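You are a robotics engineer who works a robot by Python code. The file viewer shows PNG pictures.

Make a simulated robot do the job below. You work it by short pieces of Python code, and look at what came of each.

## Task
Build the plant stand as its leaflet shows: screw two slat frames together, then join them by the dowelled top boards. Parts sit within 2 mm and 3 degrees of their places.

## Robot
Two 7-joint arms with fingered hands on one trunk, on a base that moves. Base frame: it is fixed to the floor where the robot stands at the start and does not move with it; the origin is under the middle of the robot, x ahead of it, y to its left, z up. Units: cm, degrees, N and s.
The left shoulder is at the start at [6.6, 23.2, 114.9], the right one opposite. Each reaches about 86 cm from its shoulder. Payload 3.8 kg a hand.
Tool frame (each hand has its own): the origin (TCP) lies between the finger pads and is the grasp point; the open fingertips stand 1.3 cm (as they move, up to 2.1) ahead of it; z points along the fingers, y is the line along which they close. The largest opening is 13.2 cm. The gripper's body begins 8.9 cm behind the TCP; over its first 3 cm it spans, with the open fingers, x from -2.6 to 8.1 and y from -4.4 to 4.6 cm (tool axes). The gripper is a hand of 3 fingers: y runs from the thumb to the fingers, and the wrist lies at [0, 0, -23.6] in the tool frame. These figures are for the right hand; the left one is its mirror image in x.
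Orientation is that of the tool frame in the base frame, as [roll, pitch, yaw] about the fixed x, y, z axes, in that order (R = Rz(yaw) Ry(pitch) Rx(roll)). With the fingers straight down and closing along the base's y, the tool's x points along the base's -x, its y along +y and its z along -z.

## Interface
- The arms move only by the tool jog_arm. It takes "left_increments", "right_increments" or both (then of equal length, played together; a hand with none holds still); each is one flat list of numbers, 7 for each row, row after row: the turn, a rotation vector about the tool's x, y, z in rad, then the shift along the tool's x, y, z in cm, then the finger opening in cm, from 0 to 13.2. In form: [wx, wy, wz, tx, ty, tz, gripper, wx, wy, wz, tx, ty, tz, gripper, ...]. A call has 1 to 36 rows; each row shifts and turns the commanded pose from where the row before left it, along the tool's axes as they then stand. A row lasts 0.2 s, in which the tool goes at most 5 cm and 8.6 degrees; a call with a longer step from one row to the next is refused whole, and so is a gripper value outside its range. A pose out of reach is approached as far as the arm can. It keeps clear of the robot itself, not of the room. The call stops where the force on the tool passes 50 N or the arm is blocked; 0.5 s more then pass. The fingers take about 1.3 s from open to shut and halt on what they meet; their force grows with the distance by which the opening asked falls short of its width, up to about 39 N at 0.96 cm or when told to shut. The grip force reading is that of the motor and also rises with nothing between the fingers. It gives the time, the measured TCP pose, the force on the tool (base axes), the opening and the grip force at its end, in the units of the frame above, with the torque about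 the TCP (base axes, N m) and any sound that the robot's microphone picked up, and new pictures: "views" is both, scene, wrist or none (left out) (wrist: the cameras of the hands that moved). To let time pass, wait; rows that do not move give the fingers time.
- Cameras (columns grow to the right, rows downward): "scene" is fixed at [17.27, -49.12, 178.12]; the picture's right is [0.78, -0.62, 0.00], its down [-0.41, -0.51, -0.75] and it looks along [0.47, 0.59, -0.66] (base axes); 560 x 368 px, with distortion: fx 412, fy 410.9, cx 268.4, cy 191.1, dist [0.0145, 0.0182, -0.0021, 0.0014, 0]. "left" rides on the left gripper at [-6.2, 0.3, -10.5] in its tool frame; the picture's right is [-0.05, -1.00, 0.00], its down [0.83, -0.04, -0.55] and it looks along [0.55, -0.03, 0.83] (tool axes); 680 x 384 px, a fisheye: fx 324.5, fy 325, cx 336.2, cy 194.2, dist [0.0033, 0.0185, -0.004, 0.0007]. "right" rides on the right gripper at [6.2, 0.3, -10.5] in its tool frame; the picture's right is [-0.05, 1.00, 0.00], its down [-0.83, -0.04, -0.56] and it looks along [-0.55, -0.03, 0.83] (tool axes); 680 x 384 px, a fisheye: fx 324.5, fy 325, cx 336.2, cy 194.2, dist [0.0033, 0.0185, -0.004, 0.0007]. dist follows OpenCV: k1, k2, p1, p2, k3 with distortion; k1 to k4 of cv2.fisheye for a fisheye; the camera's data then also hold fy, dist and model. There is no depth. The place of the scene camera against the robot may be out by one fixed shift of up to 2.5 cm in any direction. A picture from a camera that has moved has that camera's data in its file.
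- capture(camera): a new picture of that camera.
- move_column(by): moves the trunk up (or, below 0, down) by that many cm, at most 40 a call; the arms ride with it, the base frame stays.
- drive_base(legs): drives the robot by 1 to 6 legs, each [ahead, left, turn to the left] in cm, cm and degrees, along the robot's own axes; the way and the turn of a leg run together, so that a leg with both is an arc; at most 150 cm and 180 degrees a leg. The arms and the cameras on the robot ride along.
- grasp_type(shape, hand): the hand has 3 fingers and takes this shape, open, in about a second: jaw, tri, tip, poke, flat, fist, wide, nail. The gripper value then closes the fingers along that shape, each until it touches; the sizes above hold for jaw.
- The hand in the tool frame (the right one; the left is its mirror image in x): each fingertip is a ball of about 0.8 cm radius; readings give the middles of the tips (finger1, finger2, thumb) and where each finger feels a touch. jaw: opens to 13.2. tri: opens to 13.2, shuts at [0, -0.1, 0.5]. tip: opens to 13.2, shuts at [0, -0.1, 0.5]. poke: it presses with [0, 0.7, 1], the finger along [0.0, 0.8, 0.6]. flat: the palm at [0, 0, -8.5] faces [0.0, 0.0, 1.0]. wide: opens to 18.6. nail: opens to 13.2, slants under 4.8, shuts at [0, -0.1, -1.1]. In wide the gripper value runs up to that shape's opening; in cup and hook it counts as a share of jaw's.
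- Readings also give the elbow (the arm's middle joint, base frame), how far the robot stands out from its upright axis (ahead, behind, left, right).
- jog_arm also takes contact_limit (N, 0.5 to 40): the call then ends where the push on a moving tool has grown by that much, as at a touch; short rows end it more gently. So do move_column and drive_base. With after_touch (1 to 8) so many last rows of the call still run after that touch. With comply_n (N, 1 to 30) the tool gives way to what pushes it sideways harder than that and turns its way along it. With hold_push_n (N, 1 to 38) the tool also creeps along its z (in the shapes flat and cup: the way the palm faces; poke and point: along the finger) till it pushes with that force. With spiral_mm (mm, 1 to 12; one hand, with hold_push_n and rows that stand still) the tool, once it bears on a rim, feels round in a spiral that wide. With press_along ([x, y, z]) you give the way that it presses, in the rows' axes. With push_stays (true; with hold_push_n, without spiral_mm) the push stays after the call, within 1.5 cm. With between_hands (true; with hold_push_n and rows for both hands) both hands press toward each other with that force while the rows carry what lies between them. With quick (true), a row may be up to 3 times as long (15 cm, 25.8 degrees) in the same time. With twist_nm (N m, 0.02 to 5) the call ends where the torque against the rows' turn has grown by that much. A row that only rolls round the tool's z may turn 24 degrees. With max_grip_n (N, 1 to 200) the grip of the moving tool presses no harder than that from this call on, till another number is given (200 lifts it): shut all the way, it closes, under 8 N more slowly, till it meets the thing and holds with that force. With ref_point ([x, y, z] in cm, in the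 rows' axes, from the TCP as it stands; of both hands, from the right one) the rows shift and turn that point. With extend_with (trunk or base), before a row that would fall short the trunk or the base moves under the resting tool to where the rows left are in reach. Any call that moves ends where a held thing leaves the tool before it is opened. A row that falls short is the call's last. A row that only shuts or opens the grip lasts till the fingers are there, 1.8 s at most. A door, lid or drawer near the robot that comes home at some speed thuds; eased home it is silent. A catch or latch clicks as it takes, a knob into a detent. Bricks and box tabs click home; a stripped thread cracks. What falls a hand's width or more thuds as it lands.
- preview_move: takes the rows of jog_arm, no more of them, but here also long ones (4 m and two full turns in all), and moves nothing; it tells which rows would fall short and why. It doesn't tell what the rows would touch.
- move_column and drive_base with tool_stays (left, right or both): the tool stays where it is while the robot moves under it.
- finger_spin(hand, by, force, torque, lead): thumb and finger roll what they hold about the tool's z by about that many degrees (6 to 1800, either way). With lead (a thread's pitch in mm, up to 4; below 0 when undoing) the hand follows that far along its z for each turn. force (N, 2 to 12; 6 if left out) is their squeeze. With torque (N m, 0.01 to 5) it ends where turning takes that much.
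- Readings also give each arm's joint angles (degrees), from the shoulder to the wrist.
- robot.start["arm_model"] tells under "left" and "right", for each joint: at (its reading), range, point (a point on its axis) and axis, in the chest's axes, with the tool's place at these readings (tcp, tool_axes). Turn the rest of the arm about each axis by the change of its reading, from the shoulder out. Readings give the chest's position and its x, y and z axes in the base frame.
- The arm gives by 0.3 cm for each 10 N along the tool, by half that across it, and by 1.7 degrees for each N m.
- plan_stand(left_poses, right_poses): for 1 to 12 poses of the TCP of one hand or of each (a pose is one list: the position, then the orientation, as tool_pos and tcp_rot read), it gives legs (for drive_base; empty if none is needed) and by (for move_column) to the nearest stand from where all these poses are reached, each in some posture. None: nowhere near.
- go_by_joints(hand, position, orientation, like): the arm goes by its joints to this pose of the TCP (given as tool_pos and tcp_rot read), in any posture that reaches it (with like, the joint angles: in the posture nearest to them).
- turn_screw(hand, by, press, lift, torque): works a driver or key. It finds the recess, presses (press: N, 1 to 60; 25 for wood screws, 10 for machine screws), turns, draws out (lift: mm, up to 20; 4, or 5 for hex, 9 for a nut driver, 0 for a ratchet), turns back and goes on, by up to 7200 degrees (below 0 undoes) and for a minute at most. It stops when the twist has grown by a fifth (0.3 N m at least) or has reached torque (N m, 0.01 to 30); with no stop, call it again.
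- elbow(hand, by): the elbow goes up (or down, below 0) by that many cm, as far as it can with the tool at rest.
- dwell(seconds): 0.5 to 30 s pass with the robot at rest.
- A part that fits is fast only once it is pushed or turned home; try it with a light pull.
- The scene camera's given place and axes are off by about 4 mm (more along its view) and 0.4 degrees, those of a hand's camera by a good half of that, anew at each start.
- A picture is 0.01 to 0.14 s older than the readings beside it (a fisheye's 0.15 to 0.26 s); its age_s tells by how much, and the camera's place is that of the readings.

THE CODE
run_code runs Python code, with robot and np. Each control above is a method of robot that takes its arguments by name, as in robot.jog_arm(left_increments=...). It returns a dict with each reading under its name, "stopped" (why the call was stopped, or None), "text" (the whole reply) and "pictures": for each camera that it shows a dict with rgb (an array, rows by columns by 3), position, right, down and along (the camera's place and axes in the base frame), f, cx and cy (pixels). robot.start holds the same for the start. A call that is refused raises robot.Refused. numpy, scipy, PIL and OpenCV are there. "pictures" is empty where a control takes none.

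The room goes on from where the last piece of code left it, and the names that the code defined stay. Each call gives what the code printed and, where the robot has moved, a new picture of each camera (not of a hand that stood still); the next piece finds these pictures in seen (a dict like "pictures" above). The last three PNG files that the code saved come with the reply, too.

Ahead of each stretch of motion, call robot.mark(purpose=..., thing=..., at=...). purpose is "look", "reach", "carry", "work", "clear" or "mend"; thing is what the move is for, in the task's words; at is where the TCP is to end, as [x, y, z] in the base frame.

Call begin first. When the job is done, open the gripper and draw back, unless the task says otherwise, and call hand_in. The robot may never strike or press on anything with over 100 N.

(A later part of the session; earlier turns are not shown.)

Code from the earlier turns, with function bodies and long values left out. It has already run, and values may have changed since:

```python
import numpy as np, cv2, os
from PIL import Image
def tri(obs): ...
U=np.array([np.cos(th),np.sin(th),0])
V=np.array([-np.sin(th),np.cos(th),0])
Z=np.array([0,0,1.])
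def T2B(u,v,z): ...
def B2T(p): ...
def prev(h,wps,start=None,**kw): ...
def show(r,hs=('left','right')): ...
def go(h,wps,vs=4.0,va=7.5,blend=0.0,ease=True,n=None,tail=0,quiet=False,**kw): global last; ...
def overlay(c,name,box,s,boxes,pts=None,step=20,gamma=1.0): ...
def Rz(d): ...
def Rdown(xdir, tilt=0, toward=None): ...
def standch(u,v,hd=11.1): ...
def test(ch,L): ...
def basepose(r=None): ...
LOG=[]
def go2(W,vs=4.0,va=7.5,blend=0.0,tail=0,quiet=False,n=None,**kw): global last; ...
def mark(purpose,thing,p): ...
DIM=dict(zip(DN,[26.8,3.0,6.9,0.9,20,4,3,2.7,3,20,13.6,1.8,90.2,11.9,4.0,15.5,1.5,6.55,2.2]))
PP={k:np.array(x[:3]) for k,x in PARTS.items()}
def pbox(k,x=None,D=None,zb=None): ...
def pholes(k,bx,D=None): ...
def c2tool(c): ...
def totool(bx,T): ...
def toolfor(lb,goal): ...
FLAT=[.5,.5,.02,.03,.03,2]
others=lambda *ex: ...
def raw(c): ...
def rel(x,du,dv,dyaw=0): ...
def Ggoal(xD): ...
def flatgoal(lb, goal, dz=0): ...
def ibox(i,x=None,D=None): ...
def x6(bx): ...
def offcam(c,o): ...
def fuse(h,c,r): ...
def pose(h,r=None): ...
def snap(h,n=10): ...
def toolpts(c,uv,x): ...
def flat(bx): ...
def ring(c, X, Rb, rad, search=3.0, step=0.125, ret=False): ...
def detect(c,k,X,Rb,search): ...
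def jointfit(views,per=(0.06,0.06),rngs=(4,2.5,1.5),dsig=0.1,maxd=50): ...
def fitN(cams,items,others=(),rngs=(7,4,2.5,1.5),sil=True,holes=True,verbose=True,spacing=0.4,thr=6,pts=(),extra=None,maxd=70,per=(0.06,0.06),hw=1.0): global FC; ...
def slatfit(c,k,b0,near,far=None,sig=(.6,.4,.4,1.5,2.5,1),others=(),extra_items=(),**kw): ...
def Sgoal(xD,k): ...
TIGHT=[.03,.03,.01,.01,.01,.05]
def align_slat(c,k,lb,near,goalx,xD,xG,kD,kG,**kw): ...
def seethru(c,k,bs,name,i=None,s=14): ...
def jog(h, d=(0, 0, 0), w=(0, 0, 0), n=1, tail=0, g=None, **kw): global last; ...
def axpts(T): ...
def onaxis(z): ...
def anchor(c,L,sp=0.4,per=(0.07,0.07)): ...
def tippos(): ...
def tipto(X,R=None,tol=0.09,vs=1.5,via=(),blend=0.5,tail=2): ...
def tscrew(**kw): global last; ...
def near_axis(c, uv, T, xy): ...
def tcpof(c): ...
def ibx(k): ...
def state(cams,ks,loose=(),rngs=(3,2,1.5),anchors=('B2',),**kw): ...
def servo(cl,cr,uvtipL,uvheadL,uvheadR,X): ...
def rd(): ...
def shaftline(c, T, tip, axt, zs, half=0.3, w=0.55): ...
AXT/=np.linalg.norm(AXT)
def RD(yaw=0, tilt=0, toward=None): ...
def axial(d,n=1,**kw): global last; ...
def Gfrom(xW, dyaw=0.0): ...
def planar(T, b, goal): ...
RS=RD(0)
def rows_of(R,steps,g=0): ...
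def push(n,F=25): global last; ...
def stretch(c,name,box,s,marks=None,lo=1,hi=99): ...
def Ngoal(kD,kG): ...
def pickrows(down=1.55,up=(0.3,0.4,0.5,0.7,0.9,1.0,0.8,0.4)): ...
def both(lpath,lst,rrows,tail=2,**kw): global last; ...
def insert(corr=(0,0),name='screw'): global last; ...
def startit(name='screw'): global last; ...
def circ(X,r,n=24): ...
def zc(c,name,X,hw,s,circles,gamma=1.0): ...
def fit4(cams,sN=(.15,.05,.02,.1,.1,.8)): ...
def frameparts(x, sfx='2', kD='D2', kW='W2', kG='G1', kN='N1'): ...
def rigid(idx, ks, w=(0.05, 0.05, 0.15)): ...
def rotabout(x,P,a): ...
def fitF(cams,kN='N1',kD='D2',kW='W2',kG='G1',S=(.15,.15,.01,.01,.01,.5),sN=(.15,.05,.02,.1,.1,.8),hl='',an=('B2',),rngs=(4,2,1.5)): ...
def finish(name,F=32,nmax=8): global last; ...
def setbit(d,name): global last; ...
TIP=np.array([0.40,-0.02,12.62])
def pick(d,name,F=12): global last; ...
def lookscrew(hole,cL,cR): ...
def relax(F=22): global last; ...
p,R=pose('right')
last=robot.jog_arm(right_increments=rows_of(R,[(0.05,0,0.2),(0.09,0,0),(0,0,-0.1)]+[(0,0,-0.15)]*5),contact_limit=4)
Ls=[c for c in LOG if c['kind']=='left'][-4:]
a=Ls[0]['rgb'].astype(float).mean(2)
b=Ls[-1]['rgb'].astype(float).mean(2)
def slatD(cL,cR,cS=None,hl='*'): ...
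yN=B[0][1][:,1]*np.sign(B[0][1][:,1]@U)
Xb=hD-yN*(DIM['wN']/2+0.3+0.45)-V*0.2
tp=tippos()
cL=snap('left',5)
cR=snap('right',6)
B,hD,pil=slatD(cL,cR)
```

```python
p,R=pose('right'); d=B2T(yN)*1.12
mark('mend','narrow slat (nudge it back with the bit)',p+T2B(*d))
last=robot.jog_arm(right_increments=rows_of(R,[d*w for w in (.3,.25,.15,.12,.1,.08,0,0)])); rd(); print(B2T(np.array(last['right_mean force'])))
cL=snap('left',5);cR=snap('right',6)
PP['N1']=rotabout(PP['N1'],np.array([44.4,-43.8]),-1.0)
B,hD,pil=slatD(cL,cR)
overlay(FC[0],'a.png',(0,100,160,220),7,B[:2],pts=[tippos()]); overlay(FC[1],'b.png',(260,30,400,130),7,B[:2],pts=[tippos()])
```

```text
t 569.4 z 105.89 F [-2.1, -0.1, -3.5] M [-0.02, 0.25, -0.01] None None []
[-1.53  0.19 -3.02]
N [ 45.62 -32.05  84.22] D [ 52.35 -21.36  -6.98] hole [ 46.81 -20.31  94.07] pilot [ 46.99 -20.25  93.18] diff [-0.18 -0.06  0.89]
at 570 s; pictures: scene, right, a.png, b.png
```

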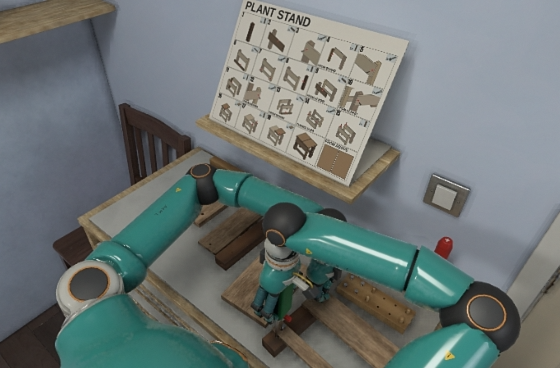

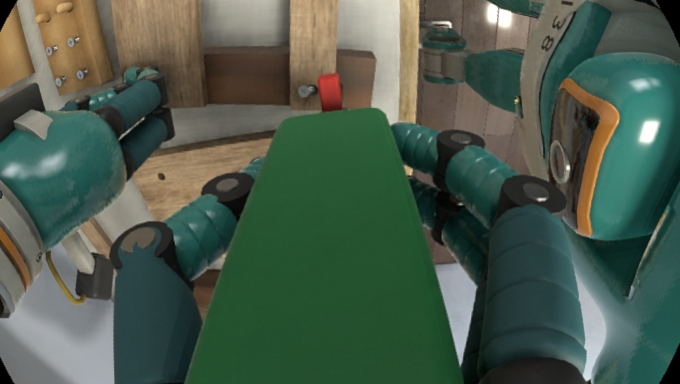

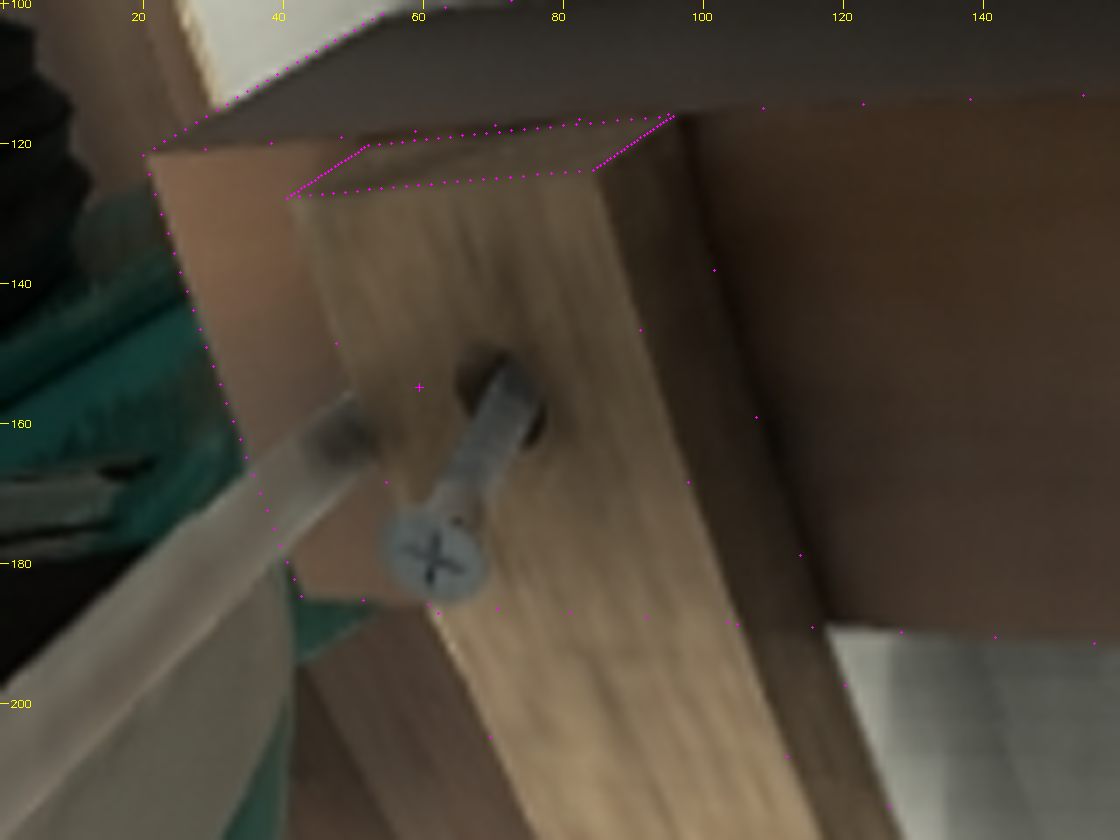

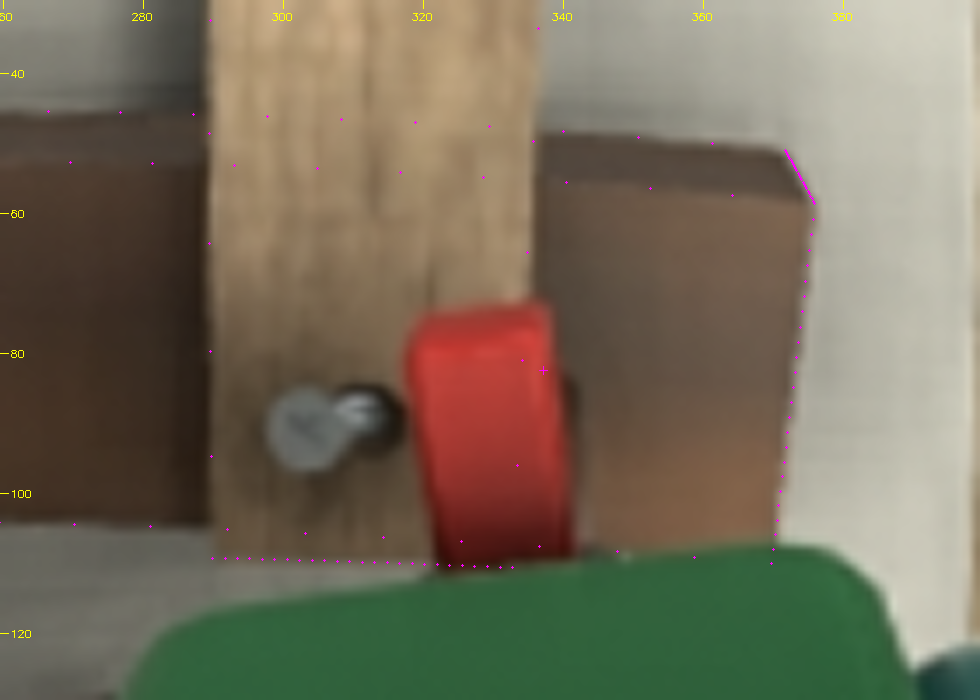

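```python
p,R=pose('right'); d=B2T(yN)*0.26
last=robot.jog_arm(right_increments=rows_of(R,[d*w for w in (.5,.5,0,0)])); rd()
cL=snap('left',5);cR=snap('right',6)
PP['N1']=rotabout(PP['N1'],np.array([44.4,-43.8]),-0.5)
B,hD,pil=slatD(cL,cR)
overlay(FC[0],'a.png',(0,100,160,220),7,B[:2],pts=[tippos()]); overlay(FC[1],'b.png',(260,30,400,130),7,B[:2],pts=[tippos()])
```

```text
t 570.4 z 105.96 F [-2.8, 0.4, -1.9] M [-0.01, 0.26, 0.01] None None []
N [ 45.69 -32.04  83.67] D [ 52.35 -21.36  -6.94] hole [ 46.99 -20.31  94.06] pilot [ 46.99 -20.25  93.18] diff [ 0.   -0.06  0.88]
at 570 s; pictures: scene, a.png, b.png
```

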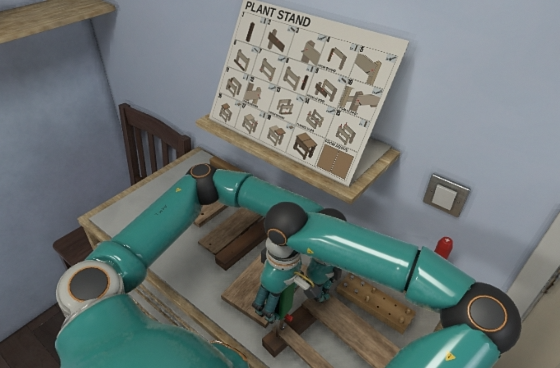

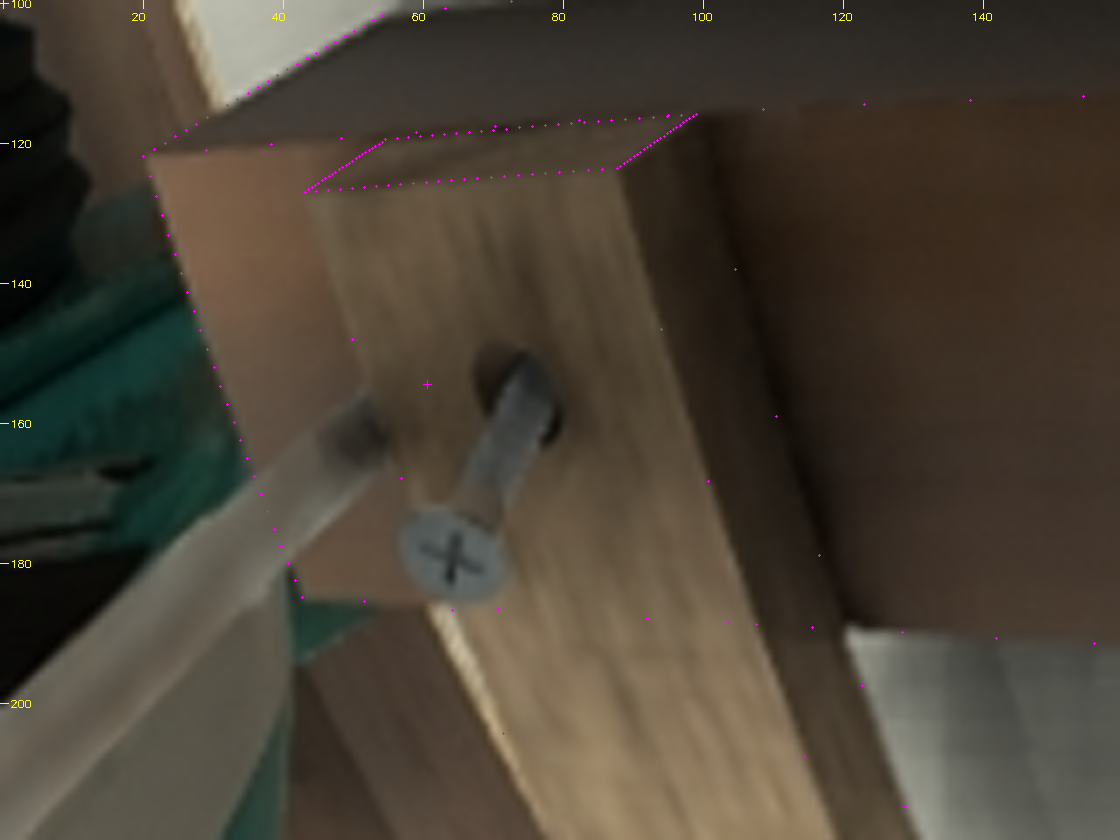

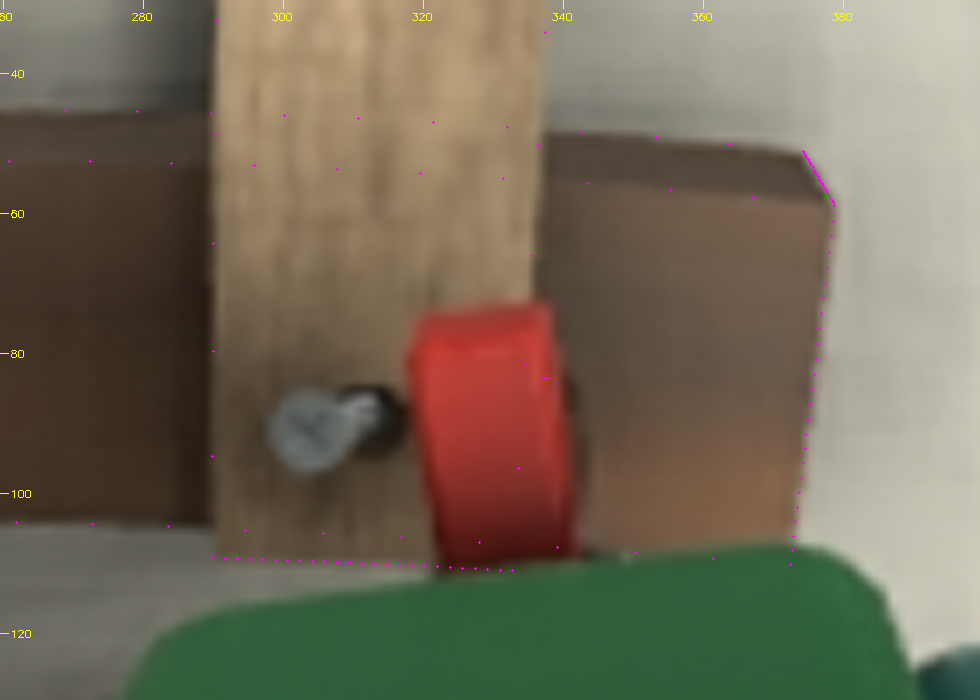

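```python
Xh,e=tri([(FC[0],(64.2,179.2)),(FC[1],(303.7,91.2))]); print('head',B2T(Xh),e,'rel',B2T(Xh-hD))
off=tcpof(FC[1])[0]-pose('right')[0]; print('cam offset',B2T(off))
tp=tippos(); X=Xh-off+Z*0.45
mark('mend','screw 4 (set the bit again)',X-RS@TIP)
go('right',[(tp-U*0.4+Z*0.3-RS@TIP,RS,None),(tp-U*0.3+Z*3.0-RS@TIP,RS,None),(X+Z*0.3-RS@TIP,RS,None),(X-RS@TIP,RS,None)],vs=1.2,blend=0.4,tail=2)
cL=snap('left',5);cR=snap('right',6)
B,hD,pil=slatD(cL,cR); Tn=tcpof(FC[1]); tp=Tn[0]+Tn[1]@TIP
cs=[(circ(Xh,0.39),(255,0,255)),(np.array([tp]),(0,255,0))]
zc(FC[0],'a.png',Xh,28,15,cs); zc(FC[1],'b.png',Xh,18,22,cs); print(B2T(Xh-tp))
```

```text
head [ 47.41 -20.7   95.54] [0.02, 0.02] rel [ 0.42 -0.39  1.48]
cam offset [-0.   -0.02 -0.04]
right T [ 47.36 -20.81 108.75] rot [-179.3, 1.8, -79.0] F [-0.9, -0.1, -3.0] w 3.91 gf 39.1 J [129.9, 46.3, -69.9, 113.2, -62.3, 90.9, 97.8]
  err [-0.   -0.08  0.03] 0.44 t 572.3
N [ 45.7  -32.04  83.8 ] D [ 52.34 -21.36  -6.96] hole [ 46.97 -20.31  94.07] pilot [ 46.98 -20.25  93.18] diff [-0.   -0.06  0.89]
[-0.18  0.07 -0.56]
at 572 s; pictures: scene, right, a.png, b.png
```

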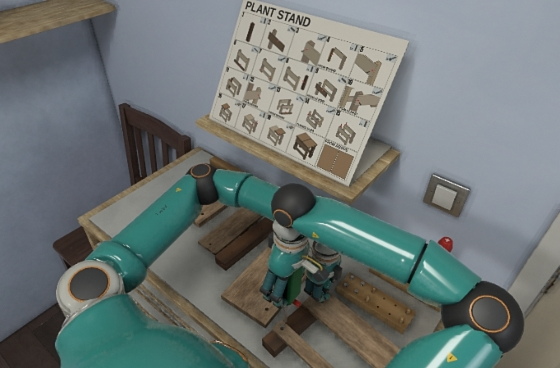

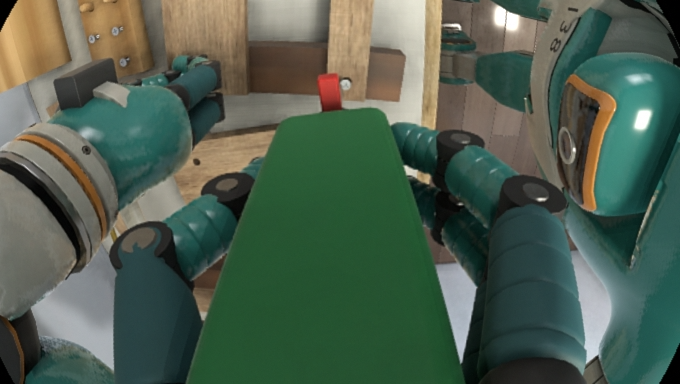

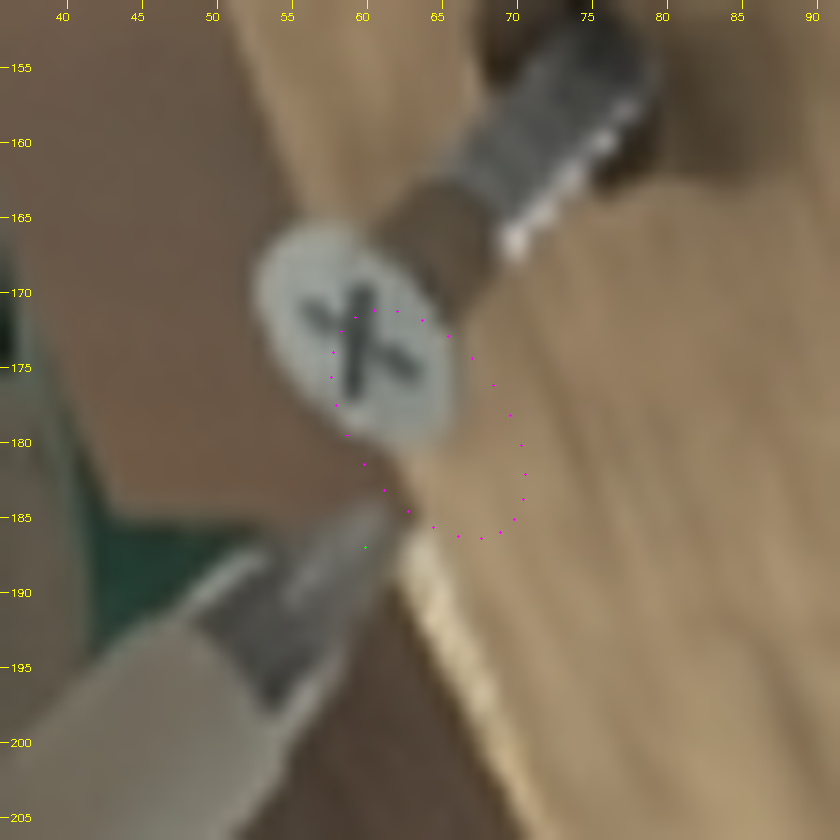

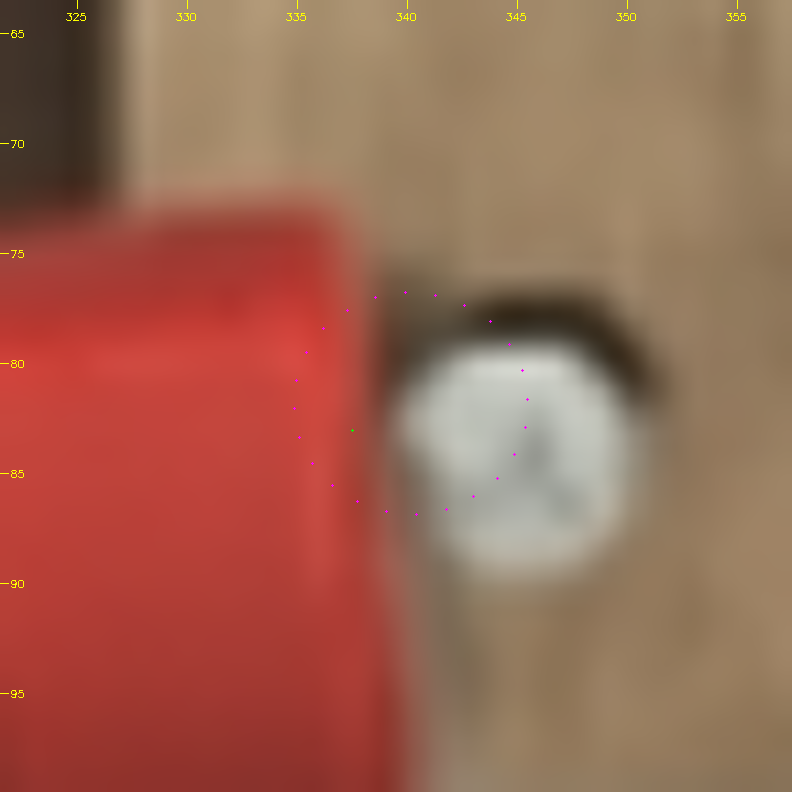

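```python
Xh,e=tri([(FC[0],(59.5,173.2)),(FC[1],(345.3,84.3))]); Xt,e2=tri([(FC[0],(62,184.3)),(FC[1],(338.2,82.7))]); d=B2T(Xh-Xt)
print('head',B2T(Xh),e,'rel pilot',B2T(Xh-pil),'tip',B2T(Xt),e2,'d',d,'TIP',(Xt-Tn[0])@Tn[1])
p,R=pose('right'); mark('mend','screw 4 (set the bit again)',p+T2B(d[0],d[1],-0.8))
last=robot.jog_arm(right_increments=rows_of(R,[(d[0]*.5,d[1]*.5,0),(d[0]*.5,d[1]*.5,-0.1),(0,0,-0.1),(0,0,0),(0,0,0)])); rd()
cL=snap('left',4);cR=snap('right',5)
zc(cL,'a.png',Xh,28,15,[]); zc(cR,'b.png',Xh,18,22,[(np.array([tippos()]),(0,255,0))])
```

```text
head [ 47.06 -20.47  95.38] [0.02, 0.02] rel pilot [ 0.08 -0.21  2.19] tip [ 47.56 -20.75  95.9 ] [0.01, 0.01] d [-0.5   0.29 -0.52] TIP [ 0.39  0.02 12.82]
t 573.4 z 108.49 F [0.3, 0.0, -3.1] M [-0.04, 0.0, 0.03] None None []
at 573 s; pictures: scene, right, a.png, b.png
```

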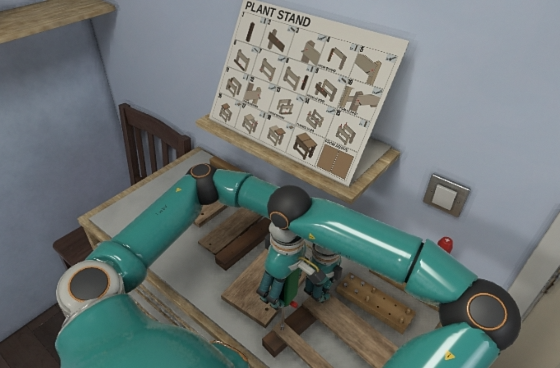

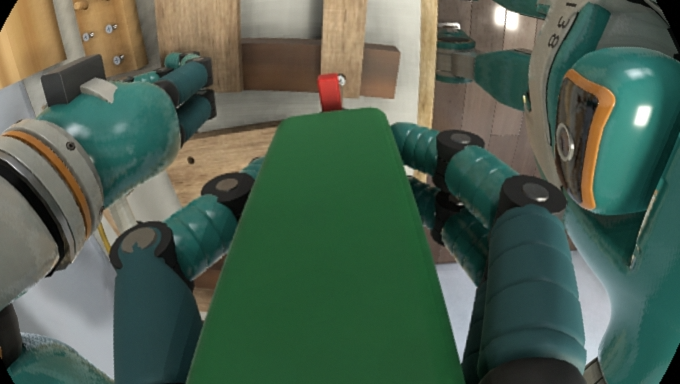

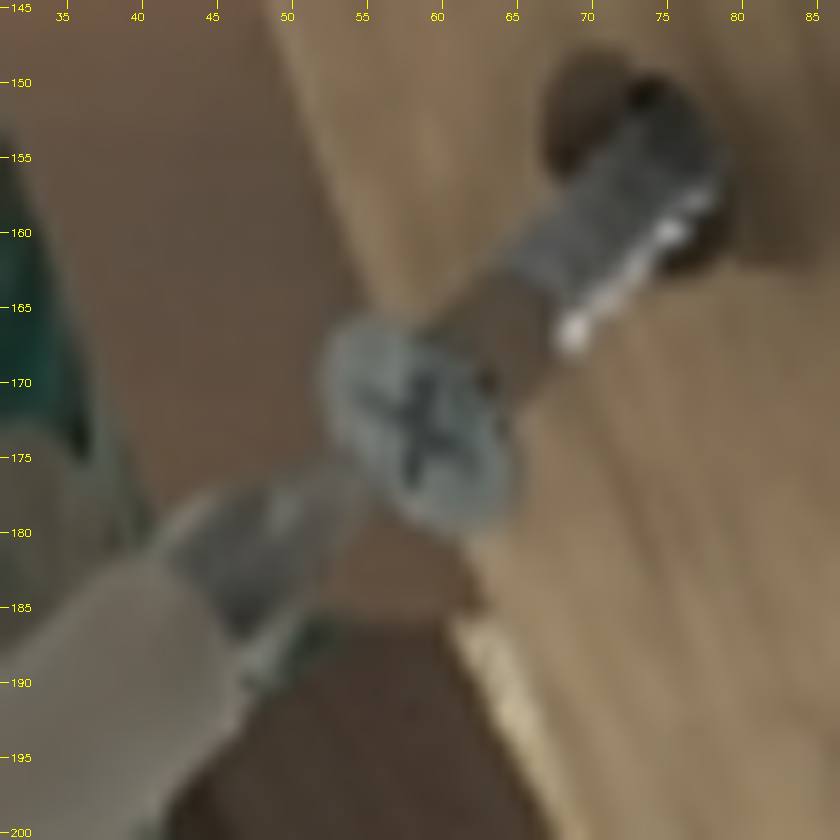

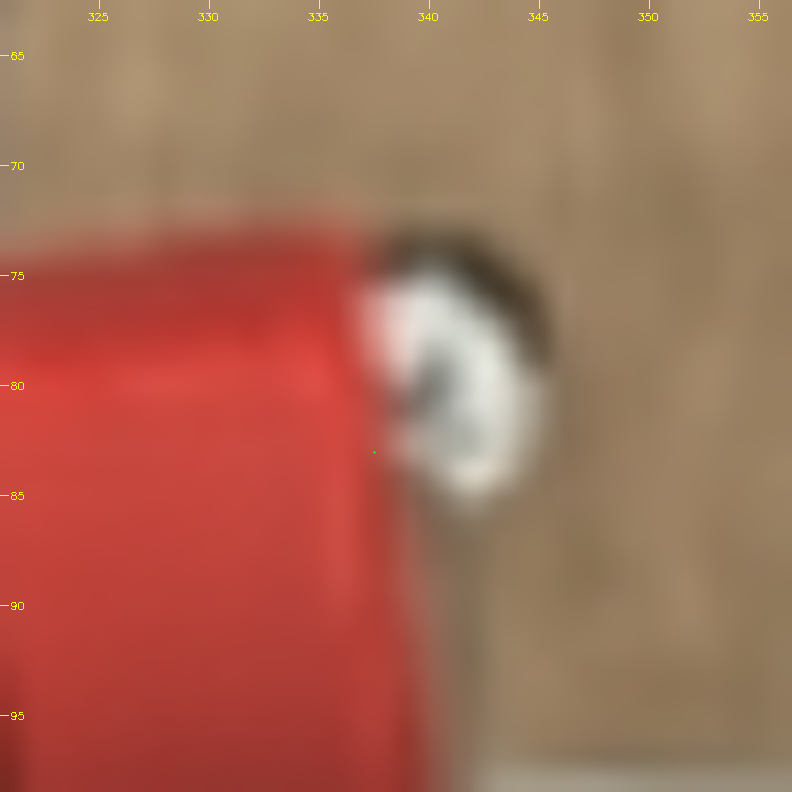

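```python
p,R=pose('right')
last=robot.jog_arm(right_increments=rows_of(R,[(-0.13,-0.06,-0.1),(0,0,-0.2),(0,0,-0.15),(0,0,0),(0,0,0),(0,0.09,0),(0,0.08,0),(0,0,0),(0,0,0)]),hold_push_n=4); rd()
print('point z',(tippos()-Z*2.25)[2].round(2))
cL=snap('left',4);cR=snap('right',6)
B,hD,pil=slatD(cL,cR)
def lookscrew(hole,pil,cL,cR):
    cs=[(circ(hole,0.4),(0,255,0)),(circ(pil+Z*2.2,0.39),(255,0,255))]
    zc(cL,'a.png',hole+Z*0.7,28,15,cs); zc(cR,'b.png',hole,18,22,cs)
lookscrew(hD,pil,FC[0],FC[1])
```

```text
t 575.4 z 107.84 F [0.3, -0.8, 1.7] M [-0.09, 0.0, -0.02] None None []
point z 92.98
N [ 45.69 -32.03  83.87] D [ 52.34 -21.37  -6.97] hole [ 46.95 -20.3   94.07] pilot [ 46.98 -20.26  93.18] diff [-0.02 -0.04  0.89]
at 575 s; pictures: scene, right, a.png, b.png
```

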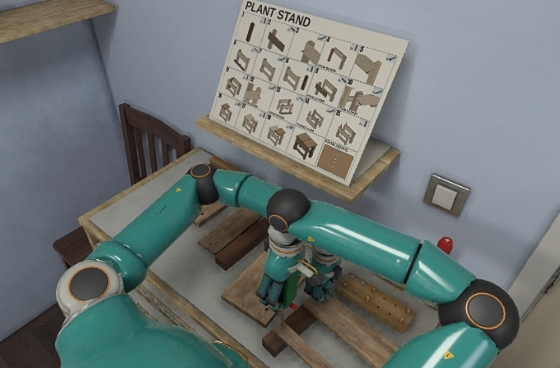

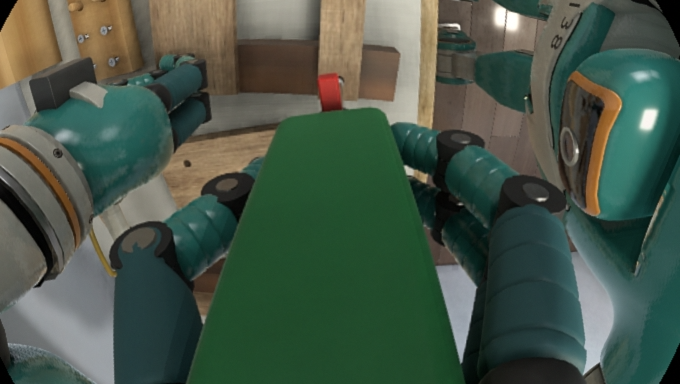

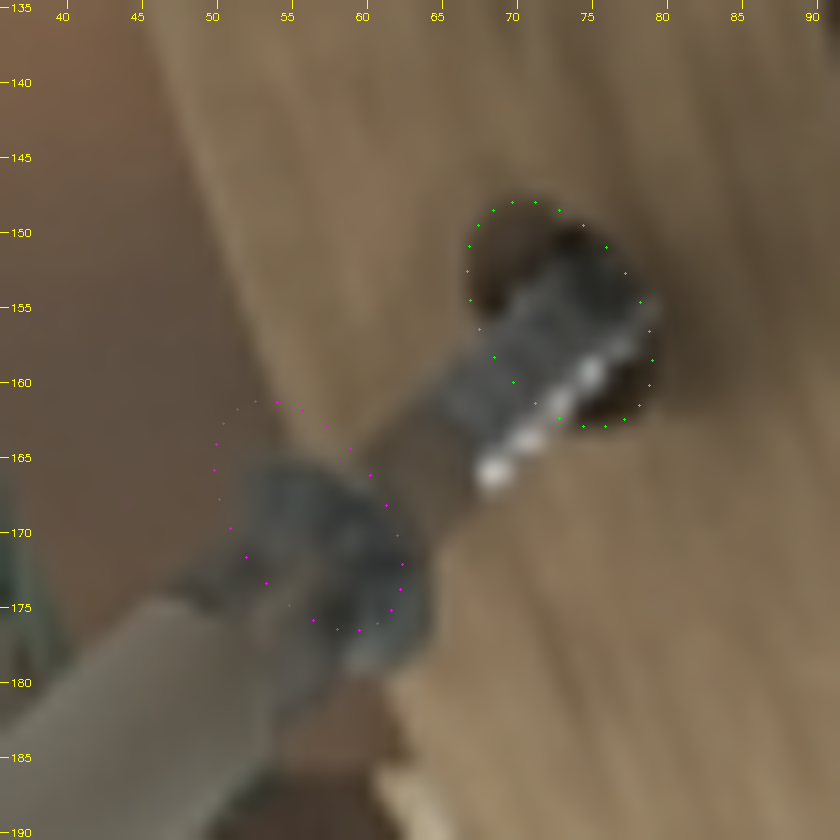

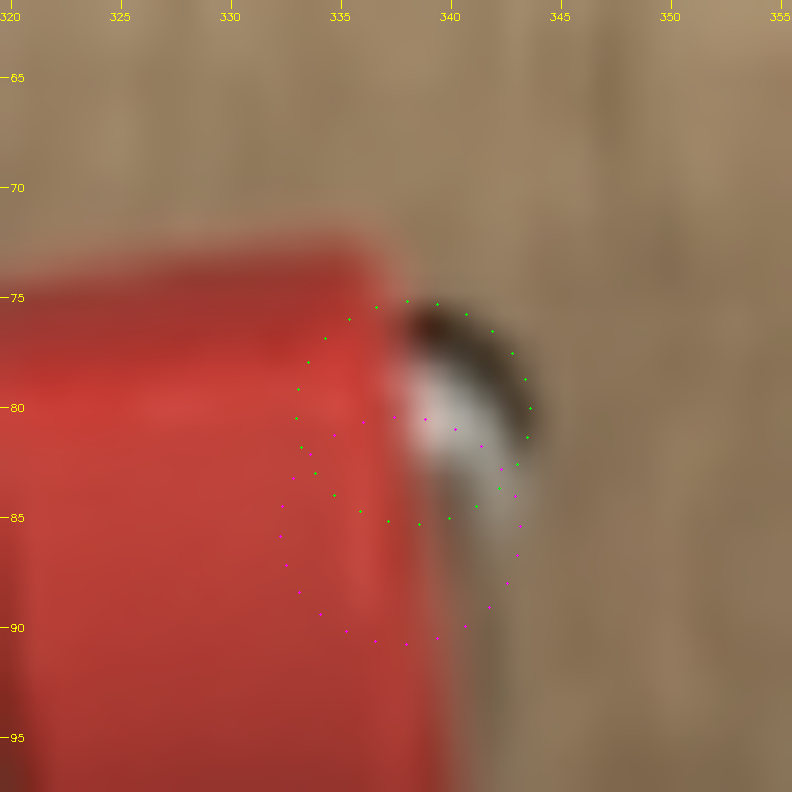

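```python
def bite(corr,name,F=13):
    global last
    p,R=pose('right'); z0=p[2]; mark('work',name+' (start its thread)',p-Z*0.4)
    last=robot.jog_arm(right_increments=rows_of(R,[(corr[0],corr[1],0),(0,0,-0.1),(0,0,-0.15),(0,0,-0.1)]+[(0,0,0)]*7),hold_push_n=F,press_along=[float(a) for a in AXT]); rd()
    sunk=z0-last['right_tool_pos'][2]
    if sunk<0.2:
        push(3,F); sunk=z0-last['right_tool_pos'][2]
    print('sunk',round(sunk,2))
    if sunk<0.2: push(3,3); return False
    return True
def runin(name,zstop=106.95):
    p,R=pose('right'); mark('work',name+' (drive it in)',p-Z*0.8)
    push(4,20)
    for i in range(6):
        if last['right_tool_pos'][2]<zstop: break
        push(2,24)
ok=bite((0,0.2),'screw 4')
if ok: runin('screw 4'); finish('screw 4')
cL=snap('left',4);cR=snap('right',6)
lookscrew(hD,pil,cL,cR)
```

```text
t 577.8 z 107.43 F [-0.3, -0.6, 7.9] M [-0.15, -0.09, 0.15] None None []
sunk 0.42
t 579.1 z 107.38 F [1.4, -2.0, 12.8] M [-0.19, -0.12, 0.22] None None []
t 579.8 z 107.21 F [0.2, -2.0, 16.4] M [-0.23, -0.09, 0.24] None None []
t 580.4 z 106.95 F [0.5, -1.3, 18.6] M [-0.23, -0.15, 0.27] None None []
t 581.2 z 106.91 F [-0.8, -3.1, 18.5] M [-0.31, 0.02, 0.31] None None []
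t 582.6 z 106.51 F [-0.3, -2.1, 23.9] M [-0.25, -0.05, 0.44] None None []
t 583.2 z 106.41 F [0.4, -2.7, 28.6] M [-0.23, -0.01, 0.65] None None []
t 583.9 z 106.41 F [-0.9, -1.1, 27.8] M [-0.2, -0.02, 0.82] None None []
t 584.6 z 106.4 F [0.1, -2.4, 27.9] M [-0.2, -0.02, 0.81] None None []
t 585.2 z 106.51 F [-0.5, -1.4, 30.2] M [-0.26, -0.01, 0.79] None None ['heard: click']
    ['heard: click']
t 587.3 z 107.79 F [0.0, -0.2, -2.9] M [0.04, 0.01, -0.03] None None []
at 587 s; pictures: scene, right, a.png, b.png
```

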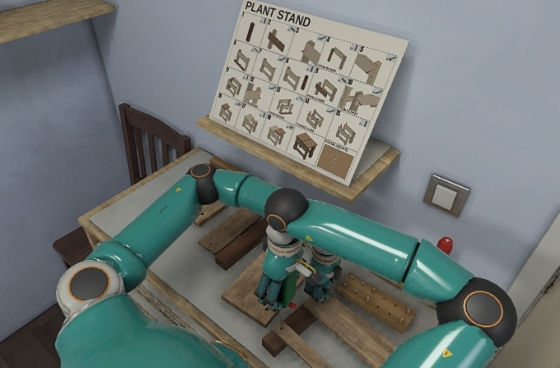

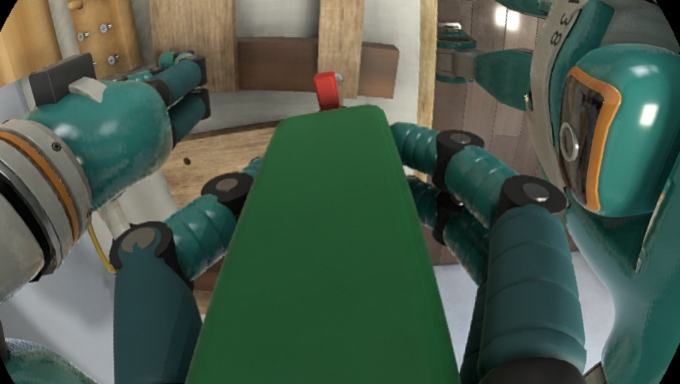

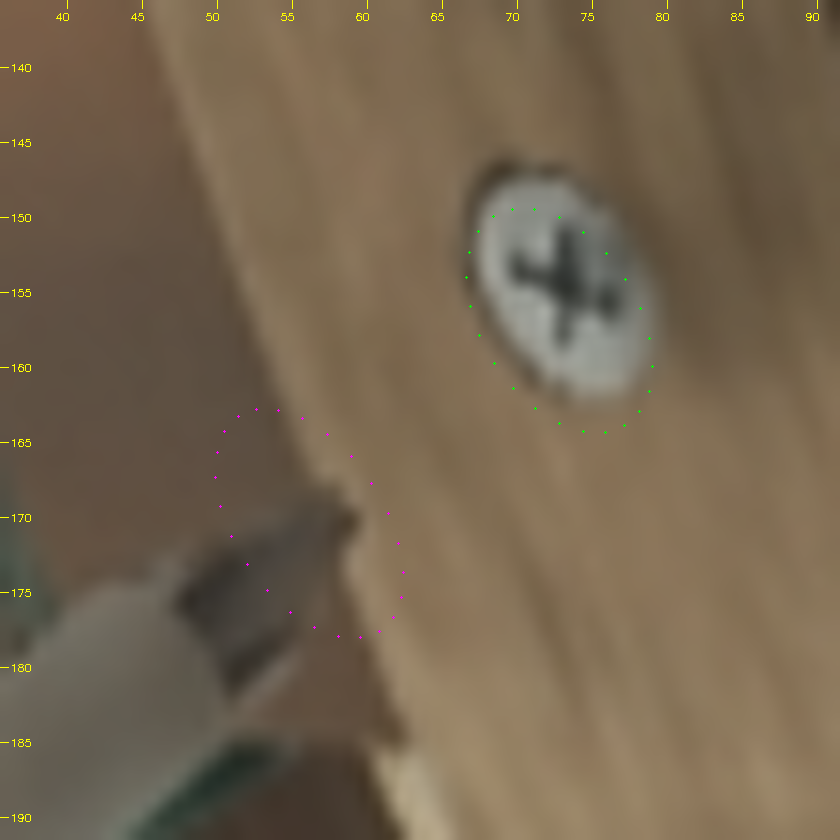

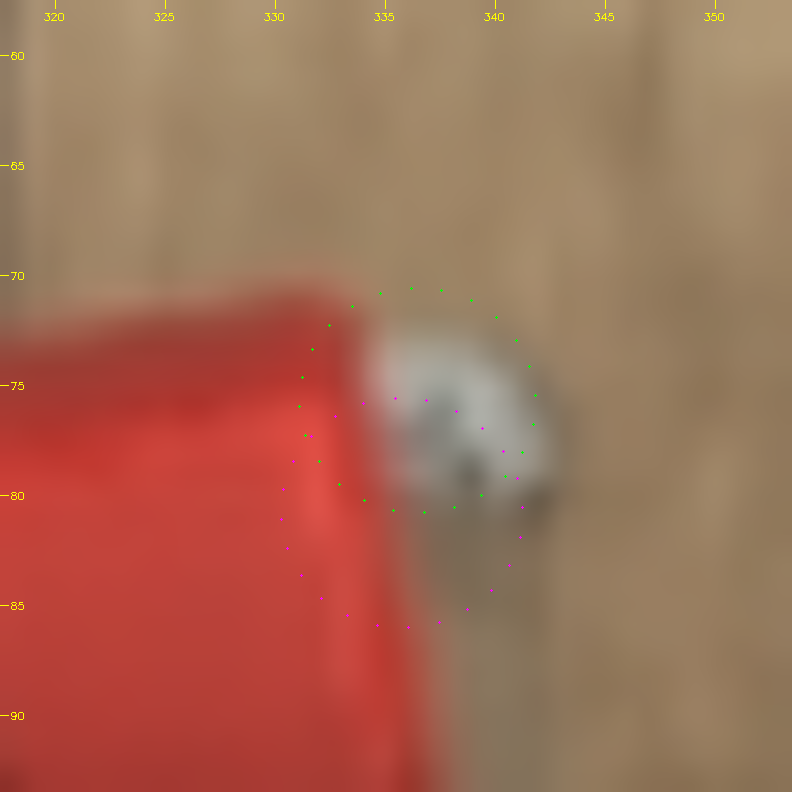

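```python
cS=snap('scene',6)
B=fitF([cL,cR,cS],hl='*',S=(.1,.1,.01,.01,.01,.4),sN=(.1,.1,.02,.1,.1,.4))
Xt,e=tri([(FC[0],(59.4,169.6)),(FC[1],(338,79.3))]); Tn=tcpof(FC[1]); print('TIP',(Xt-Tn[0])@Tn[1],e)
F2=frameparts(np.array([47.5,5.3,180.]),kD='D1',kW='W1',kG='G2',kN='N2'); print(F2)
for k in ('D1','G2'): print(k,B2T(pholes(k,pbox(k,F2[k]))))
L=[('D1','left',(59.5,4.5,92.7),Rdown(-U)),('D1p','left',(44.8,5.3,92.7),Rdown(-U)),('G2','left',(82.2,28.85,92.6),Rdown(-V,10,-U)),('G2p','left',(47.5,28.6,92.6),Rdown(-U,10,V)),('G2p2','left',(47.5,28.6,92.6),Rdown(U,10,V)),
('W1','left',(61,12.1,91.3),Rdown(-U)),('W1+','left',(61,12.1,91.3),Rdown(U)),('W1e','left',(37.2,15,91),Rdown(U)),('W1e-','left',(37.2,15,91),Rdown(-U)),('W1p','left',(41.5,23.3,94),Rdown(-V)),
('blk','right',(70,-27.3,110),RS),('s1','right',(41.5,4.8,109),RS),('s2','right',(41.5,28.4,109),RS),('hold','left',(54.5,5.3,94),Rdown(-V))]
for st in [(13,5),(8,0),(8,-10),(8,20)]:
    print(st); test(standch(*st),L)
```

```text
fit n 626 med 0.17 inl 0.96 holes [[-0.4, 0.3]] cam [-0.03  0.05  0.04 -0.02  0.    0.01 -0.07 -0.03 -0.1   0.02 -0.01 -0.07 -0.02  0.   -0.01 -0.   -0.02  0.  ]
  N1* ctr [ 45.68 -31.98  93.62] rpy [ 0.01  0.03 83.72] moved [-0.01  0.05  0.   -0.03  0.02 -0.15]
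  D2* ctr [ 52.36 -21.34  91.7 ] rpy [ 0.    0.   -7.06] moved [ 0.02  0.03  0.    0.    0.   -0.09]
  W2* ctr [ 57.05 -33.43  93.62] rpy [  0.   -0.  -96.5] moved [-0.02  0.04 -0.   -0.    0.   -0.16]
  G1* ctr [ 49.54 -44.51  91.67] rpy [ 0.    0.   -6.91] moved [-0.05  0.01  0.   -0.    0.   -0.27]
  B2 ctr [55.78 -8.51 91.07] rpy [0.   0.   4.02] moved [ 0.02  0.01 -0.    0.    0.   -0.04]
hole-pilot D [-0.02 -0.03  0.88] G [ 0.25 -0.05  0.93]
TIP [ 0.67  0.02 12.73] [0.01, 0.01]
{'D1': array([ 47.5,   5.3, 180. ]), 'G2': array([ 47.5 ,  28.63, 180.  ]), 'W1': array([41.51, 16.65, 90.  ]), 'N2': array([52.96, 16.65, 90.  ])}
D1 [[41.51  4.85 93.18]
 [52.96  4.85 93.18]]
G2 [[41.51 28.44 93.14]
 [52.96 28.44 93.14]]
(13, 5)
D1         l [118.  39. -86.  95. -78.  81. -11.] 0.0 0.0 elbow [ 51.  33. 121.]
D1p        l [126.  42. -90. 125. -78.  72.  16.] 0.0 0.0 elbow [ 50.  33. 125.]
G2         l [110.  49. -87.  52. -82.  77.  27.] 0.0 0.0 elbow [ 50.  39. 118.]
G2p        l [ 83.  94. -58. 137. -78.  75. -26.] 0.0 0.0 elbow [ 32.  58. 119.]
G2p2       l [113.  96. -93. 138. -77.  67. 152.] 0.0 0.0 elbow [ 32.  57. 123.]
W1         l [113.  50. -85. 100. -81.  80. -16.] 0.0 0.0 elbow [ 50.  39. 119.]
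W1+        l [ 132.   47. -111.  100.  -66.   63.  158.] 0.0 0.0 elbow [ 48.  36. 128.]
W1e        l [ 169.   32. -140.  143.  -48.   21.  171.] 1.3 3.5 elbow [ 37.  25. 142.]
W1e-       l [ 169.   31. -139.  143.  -51.   21.   -5.] 1.5 3.2 elbow [ 37.  25. 142.]
W1p        l [ 71.  60. -28. 143. -79. 114.  96.] 1.2 3.4 elbow [ 42.  51. 105.]
blk        r [132.  71. -99.  69. -64.  97.  24.] 0.0 0.0 elbow [ 42. -37. 128.]
s1         r [139.  49. -73. 121. -55.  85. 103.] 0.0 0.0 elbow [ 46. -26. 133.]
s2         r [146.   7. -74.  72. -60.  89.  98.] 0.0 0.0 elbow [ 43.  -2. 131.]
hold       l [124.  43. -90. 107. -75.  76.  87.] 0.0 0.0 elbow [ 50.  34. 124.]
(8, 0)
D1         l [116.  44. -86.  88. -78.  82. -22.] 0.0 0.0 elbow [ 46.  31. 120.]
D1p        l [122.  52. -91. 122. -78.  74.   4.] 0.0 0.0 elbow [ 44.  34. 124.]
G2         l [109.  29. -78.   3. -85.  82.  -3.] 1.3 0.1 elbow [ 47.  24. 115.]
G2p        l [ 85.  96. -63. 125. -75.  75. -41.] 0.0 0.0 elbow [ 26.  53. 119.]
G2p2       l [109.  98. -91. 125. -73.  69. 137.] 0.0 0.0 elbow [ 26.  53. 122.]
W1         l [111.  53. -85.  91. -81.  82. -29.] 0.0 0.0 elbow [ 44.  36. 119.]
W1+        l [ 123.   53. -103.   91.  -70.   71.  148.] 0.0 0.0 elbow [ 44.  35. 124.]
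W1e        l [  72.   52.  -38.  143.  -90.  114. -171.] 0.4 1.0 elbow [ 39.  42. 103.]
W1e-       l [ 164.   48. -146.  143.  -68.   29.   -6.] 0.4 0.9 elbow [ 34.  30. 140.]
W1p        l [113.  90. -85. 140. -79.  79.  73.] 0.0 0.0 elbow [ 30.  51. 123.]
blk        r [ 131.   57. -100.   51.  -62.   97.   20.] 0.0 0.0 elbow [ 41. -36. 128.]
s1         r [139.  41. -78. 106. -58.  86.  96.] 0.0 0.0 elbow [ 42. -26. 132.]
s2         r [149.  -6. -79.  42. -57.  94.  81.] 0.0 0.0 elbow [ 34.  -1. 128.]
hold       l [121.  49. -91. 102. -75.  78.  76.] 0.0 0.0 elbow [ 44.  33. 123.]
(8, -10)
D1         l [111.  59. -85.  97. -80.  82. -29.] 0.0 0.0 elbow [ 43.  29. 120.]
D1p        l [108.  70. -79. 131. -82.  82.  -6.] 0.0 0.0 elbow [ 39.  34. 120.]
G2         l [106.  40. -77.   9. -84.  81.  -9.] 2.8 0.2 elbow [ 46.  21. 115.]
G2p        l [ 82. 108. -68. 116. -69.  73. -63.] 0.0 0.0 elbow [ 21.  44. 122.]
G2p2       l [102. 108. -89. 116. -69.  72. 117.] 0.0 0.0 elbow [ 21.  44. 122.]
W1         l [106.  67. -82.  95. -82.  82. -39.] 0.0 0.0 elbow [ 40.  33. 118.]
W1+        l [116.  67. -98.  95. -75.  75. 139.] 0.0 0.0 elbow [ 40.  32. 122.]
W1e        l [ 49.  69. -12. 143. -86. 114. 167.] 1.1 2.8 elbow [ 29.  41. 103.]
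W1e-       l [ 49.  68. -12. 143. -86. 114. -13.] 1.0 2.9 elbow [ 29.  41. 103.]
W1p        l [103. 108. -82. 136. -78.  79.  51.] 0.0 0.0 elbow [ 21.  44. 123.]
blk        r [132.  47. -99.  51. -60.  96.  30.] 0.0 0.0 elbow [ 43. -40. 128.]
s1         r [142.  23. -78.  87. -59.  87.  95.] 0.0 0.0 elbow [ 41. -26. 132.]
s2         r [154. -17. -82.  15. -51.  96.  72.] 7.1 7.4 elbow [ 30.  -7. 126.]
hold       l [117.  65. -90. 110. -77.  79.  67.] 0.0 0.0 elbow [ 41.  31. 123.]
(8, 20)
D1         l [122.   7. -86.  46. -75.  85. -26.] 0.0 0.0 elbow [ 44.  30. 118.]
D1p        l [129.  17. -90.  89. -71.  74.   5.] 0.0 0.0 elbow [ 44.  34. 124.]
G2         l [113.  14. -80.   8. -86.  81.  17.] 2.7 0.1 elbow [ 46.  35. 115.]
G2p        l [104.  63. -74. 124. -83.  76.  -7.] 0.0 0.0 elbow [ 41.  62. 118.]
G2p2       l [ 137.   61. -114.  124.  -70.   50.  166.] 0.0 0.0 elbow [ 39.  58. 130.]
W1         l [118.  21. -87.  64. -77.  83. -24.] 0.0 0.0 elbow [ 47.  38. 118.]
W1+        l [ 131.   19. -110.   63.  -54.   70.  150.] 0.0 0.0 elbow [ 45.  36. 124.]
W1e        l [ 118.   30.  -82.  120.  -84.   80. -155.] 0.0 0.0 elbow [ 47.  43. 120.]
W1e-       l [127.  30. -90. 120. -79.  70.  23.] 0.0 0.0 elbow [ 46.  42. 124.]
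W1p        l [125.  49. -89. 126. -77.  74. 101.] 0.0 0.0 elbow [ 44.  52. 125.]
blk        r [121.  57. -83.  15. -84. 108. -15.] 1.1 0.4 elbow [ 42. -17. 124.]
s1         r [134.  78. -78. 127. -55.  90.  80.] 0.0 0.0 elbow [ 34. -25. 130.]
s2         r [140.  34. -78. 100. -58.  86.  96.] 0.0 0.0 elbow [ 42.  -2. 132.]
hold       l [127.  14. -91.  66. -69.  80.  76.] 0.0 0.0 elbow [ 45.  33. 122.]
at 587 s; pictures: none, as the robot has not moved
```

```python
TIP=np.array([0.66,0.02,12.7]); AXT=np.array([0.045,0.005,1.]); AXT/=np.linalg.norm(AXT); STIP=TIP+AXT*2.25; RS=RD(0)
pl,Rl=pose('left'); RU=Rdown(Rz(-2)@(-U))
Wl=[(pl+Z*3.5,Rl,1),(T2B(56.5,-22.5,101),RU,6.5)]
tp=tippos()
Wr=[(tp+Z*1.5-V*3-RS@TIP,RS,None),(T2B(47,-40,99)-RS@TIP,RS,None),(T2B(48,-50,100)-RS@TIP,RS,None)]
print(prev('left',Wl,vs=3)); print(prev('right',Wr,vs=4))
mark('clear','frame 1',Wl[-1][0])
go2({'left':Wl,'right':Wr},vs=4,blend=0.8)
def drive(u,v,hd=11.1,**kw):
    global last
    b,Rb=basepose(); d=Rb.T@(T2B(u,v,0)-b); h=last['robot x, y, heading'][2]
    last=robot.drive_base(legs=[[float(d[0]),float(d[1]),float(hd-h) if abs(hd-h)>0.8 else 0.0]],**kw)
    print('base',B2T(basepose()[0]),last['robot x, y, heading'][2],last['stopped'] or ''); show(last)
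mark('reach','dark leg of frame 2',T2B(55.3,4.5,100))
drive(13,6)
cL=snap('left',8);cS=snap('scene',8);cR=snap('right',6)
B=fitN([cL,cS],[('D1',ibx('D1'),FLAT),('W1',ibx('W1'),FLAT),('B2',ibx('B2'),TIGHT)],rngs=(5,3,1.5))
overlay(FC[0],'a.png',(0,0,680,384),2,B)
```

```text
every row is in reach
left fingertips at the last pose, as now bent (base frame): [[61.1, -11.6, 99.9], [58.8, -12.0, 99.9], [59.7, -10.4, 100.1]]
every row is in reach
right fingertips at the last pose, as now bent (base frame): [[54.7, -41.4, 112.2], [53.9, -39.1, 112.3], [59.4, -39.3, 112.6]]
left T [ 56.51 -22.4   99.94] rot [179.8, -0.7, -170.6] F [-1.4, 0.5, 0.0] w 6.45 gf 0.1 J [111.4, 37.1, -65.4, 99.2, -81.1, 98.8, -4.2]
  err [ 0.03  0.02 -1.03] 0.82 t 591.2
right T [ 47.99 -49.9  112.72] rot [-179.7, 2.6, -79.1] F [0.0, 0.0, -3.8] w 3.91 gf 39.3 J [116.6, 98.4, -59.6, 121.8, -54.8, 105.3, 57.9]
  err [ 0.   -0.01  0.03] 0.24 t 591.2
base [12.78  5.84  0.  ] 10.9 
left T [55.46  4.53 99.78] rot [179.6, -0.9, -170.5] F [-0.4, -0.1, 0.2] w 6.45 gf 0.0 J [111.3, 37.1, -65.5, 99.1, -81.1, 98.8, -4.3]
right T [ 46.89 -23.08 112.71] rot [-179.8, 2.6, -79.1] F [0.7, 0.0, -3.3] w 3.91 gf 39.1 J [116.6, 98.4, -59.6, 121.8, -54.8, 105.3, 57.9]
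fit n 435 med 0.19 inl 0.94 holes [[-0.1, -0.2], [0.2, -0.7], [0.4, -0.6], [0.1, 0.2], [0.0, -0.2]] cam [ 0.12  0.    0.06 -0.   -0.02 -0.05 -0.02 -0.   -0.    0.   -0.02  0.01]
  D1 ctr [62.24  4.46 91.69] rpy [ -0.     0.   178.15] moved [ 0.03  0.01  0.    0.   -0.    0.11]
  W1 ctr [67.39 12.13 90.64] rpy [-0.   -0.01  0.37] moved [ 0.01  0.03 -0.01 -0.   -0.01  0.05]
  B2 ctr [55.78 -8.51 91.08] rpy [-0.    0.    4.07] moved [ 0.02  0.02  0.   -0.    0.    0.  ]
at 594 s; pictures: scene, right, left, a.png
```

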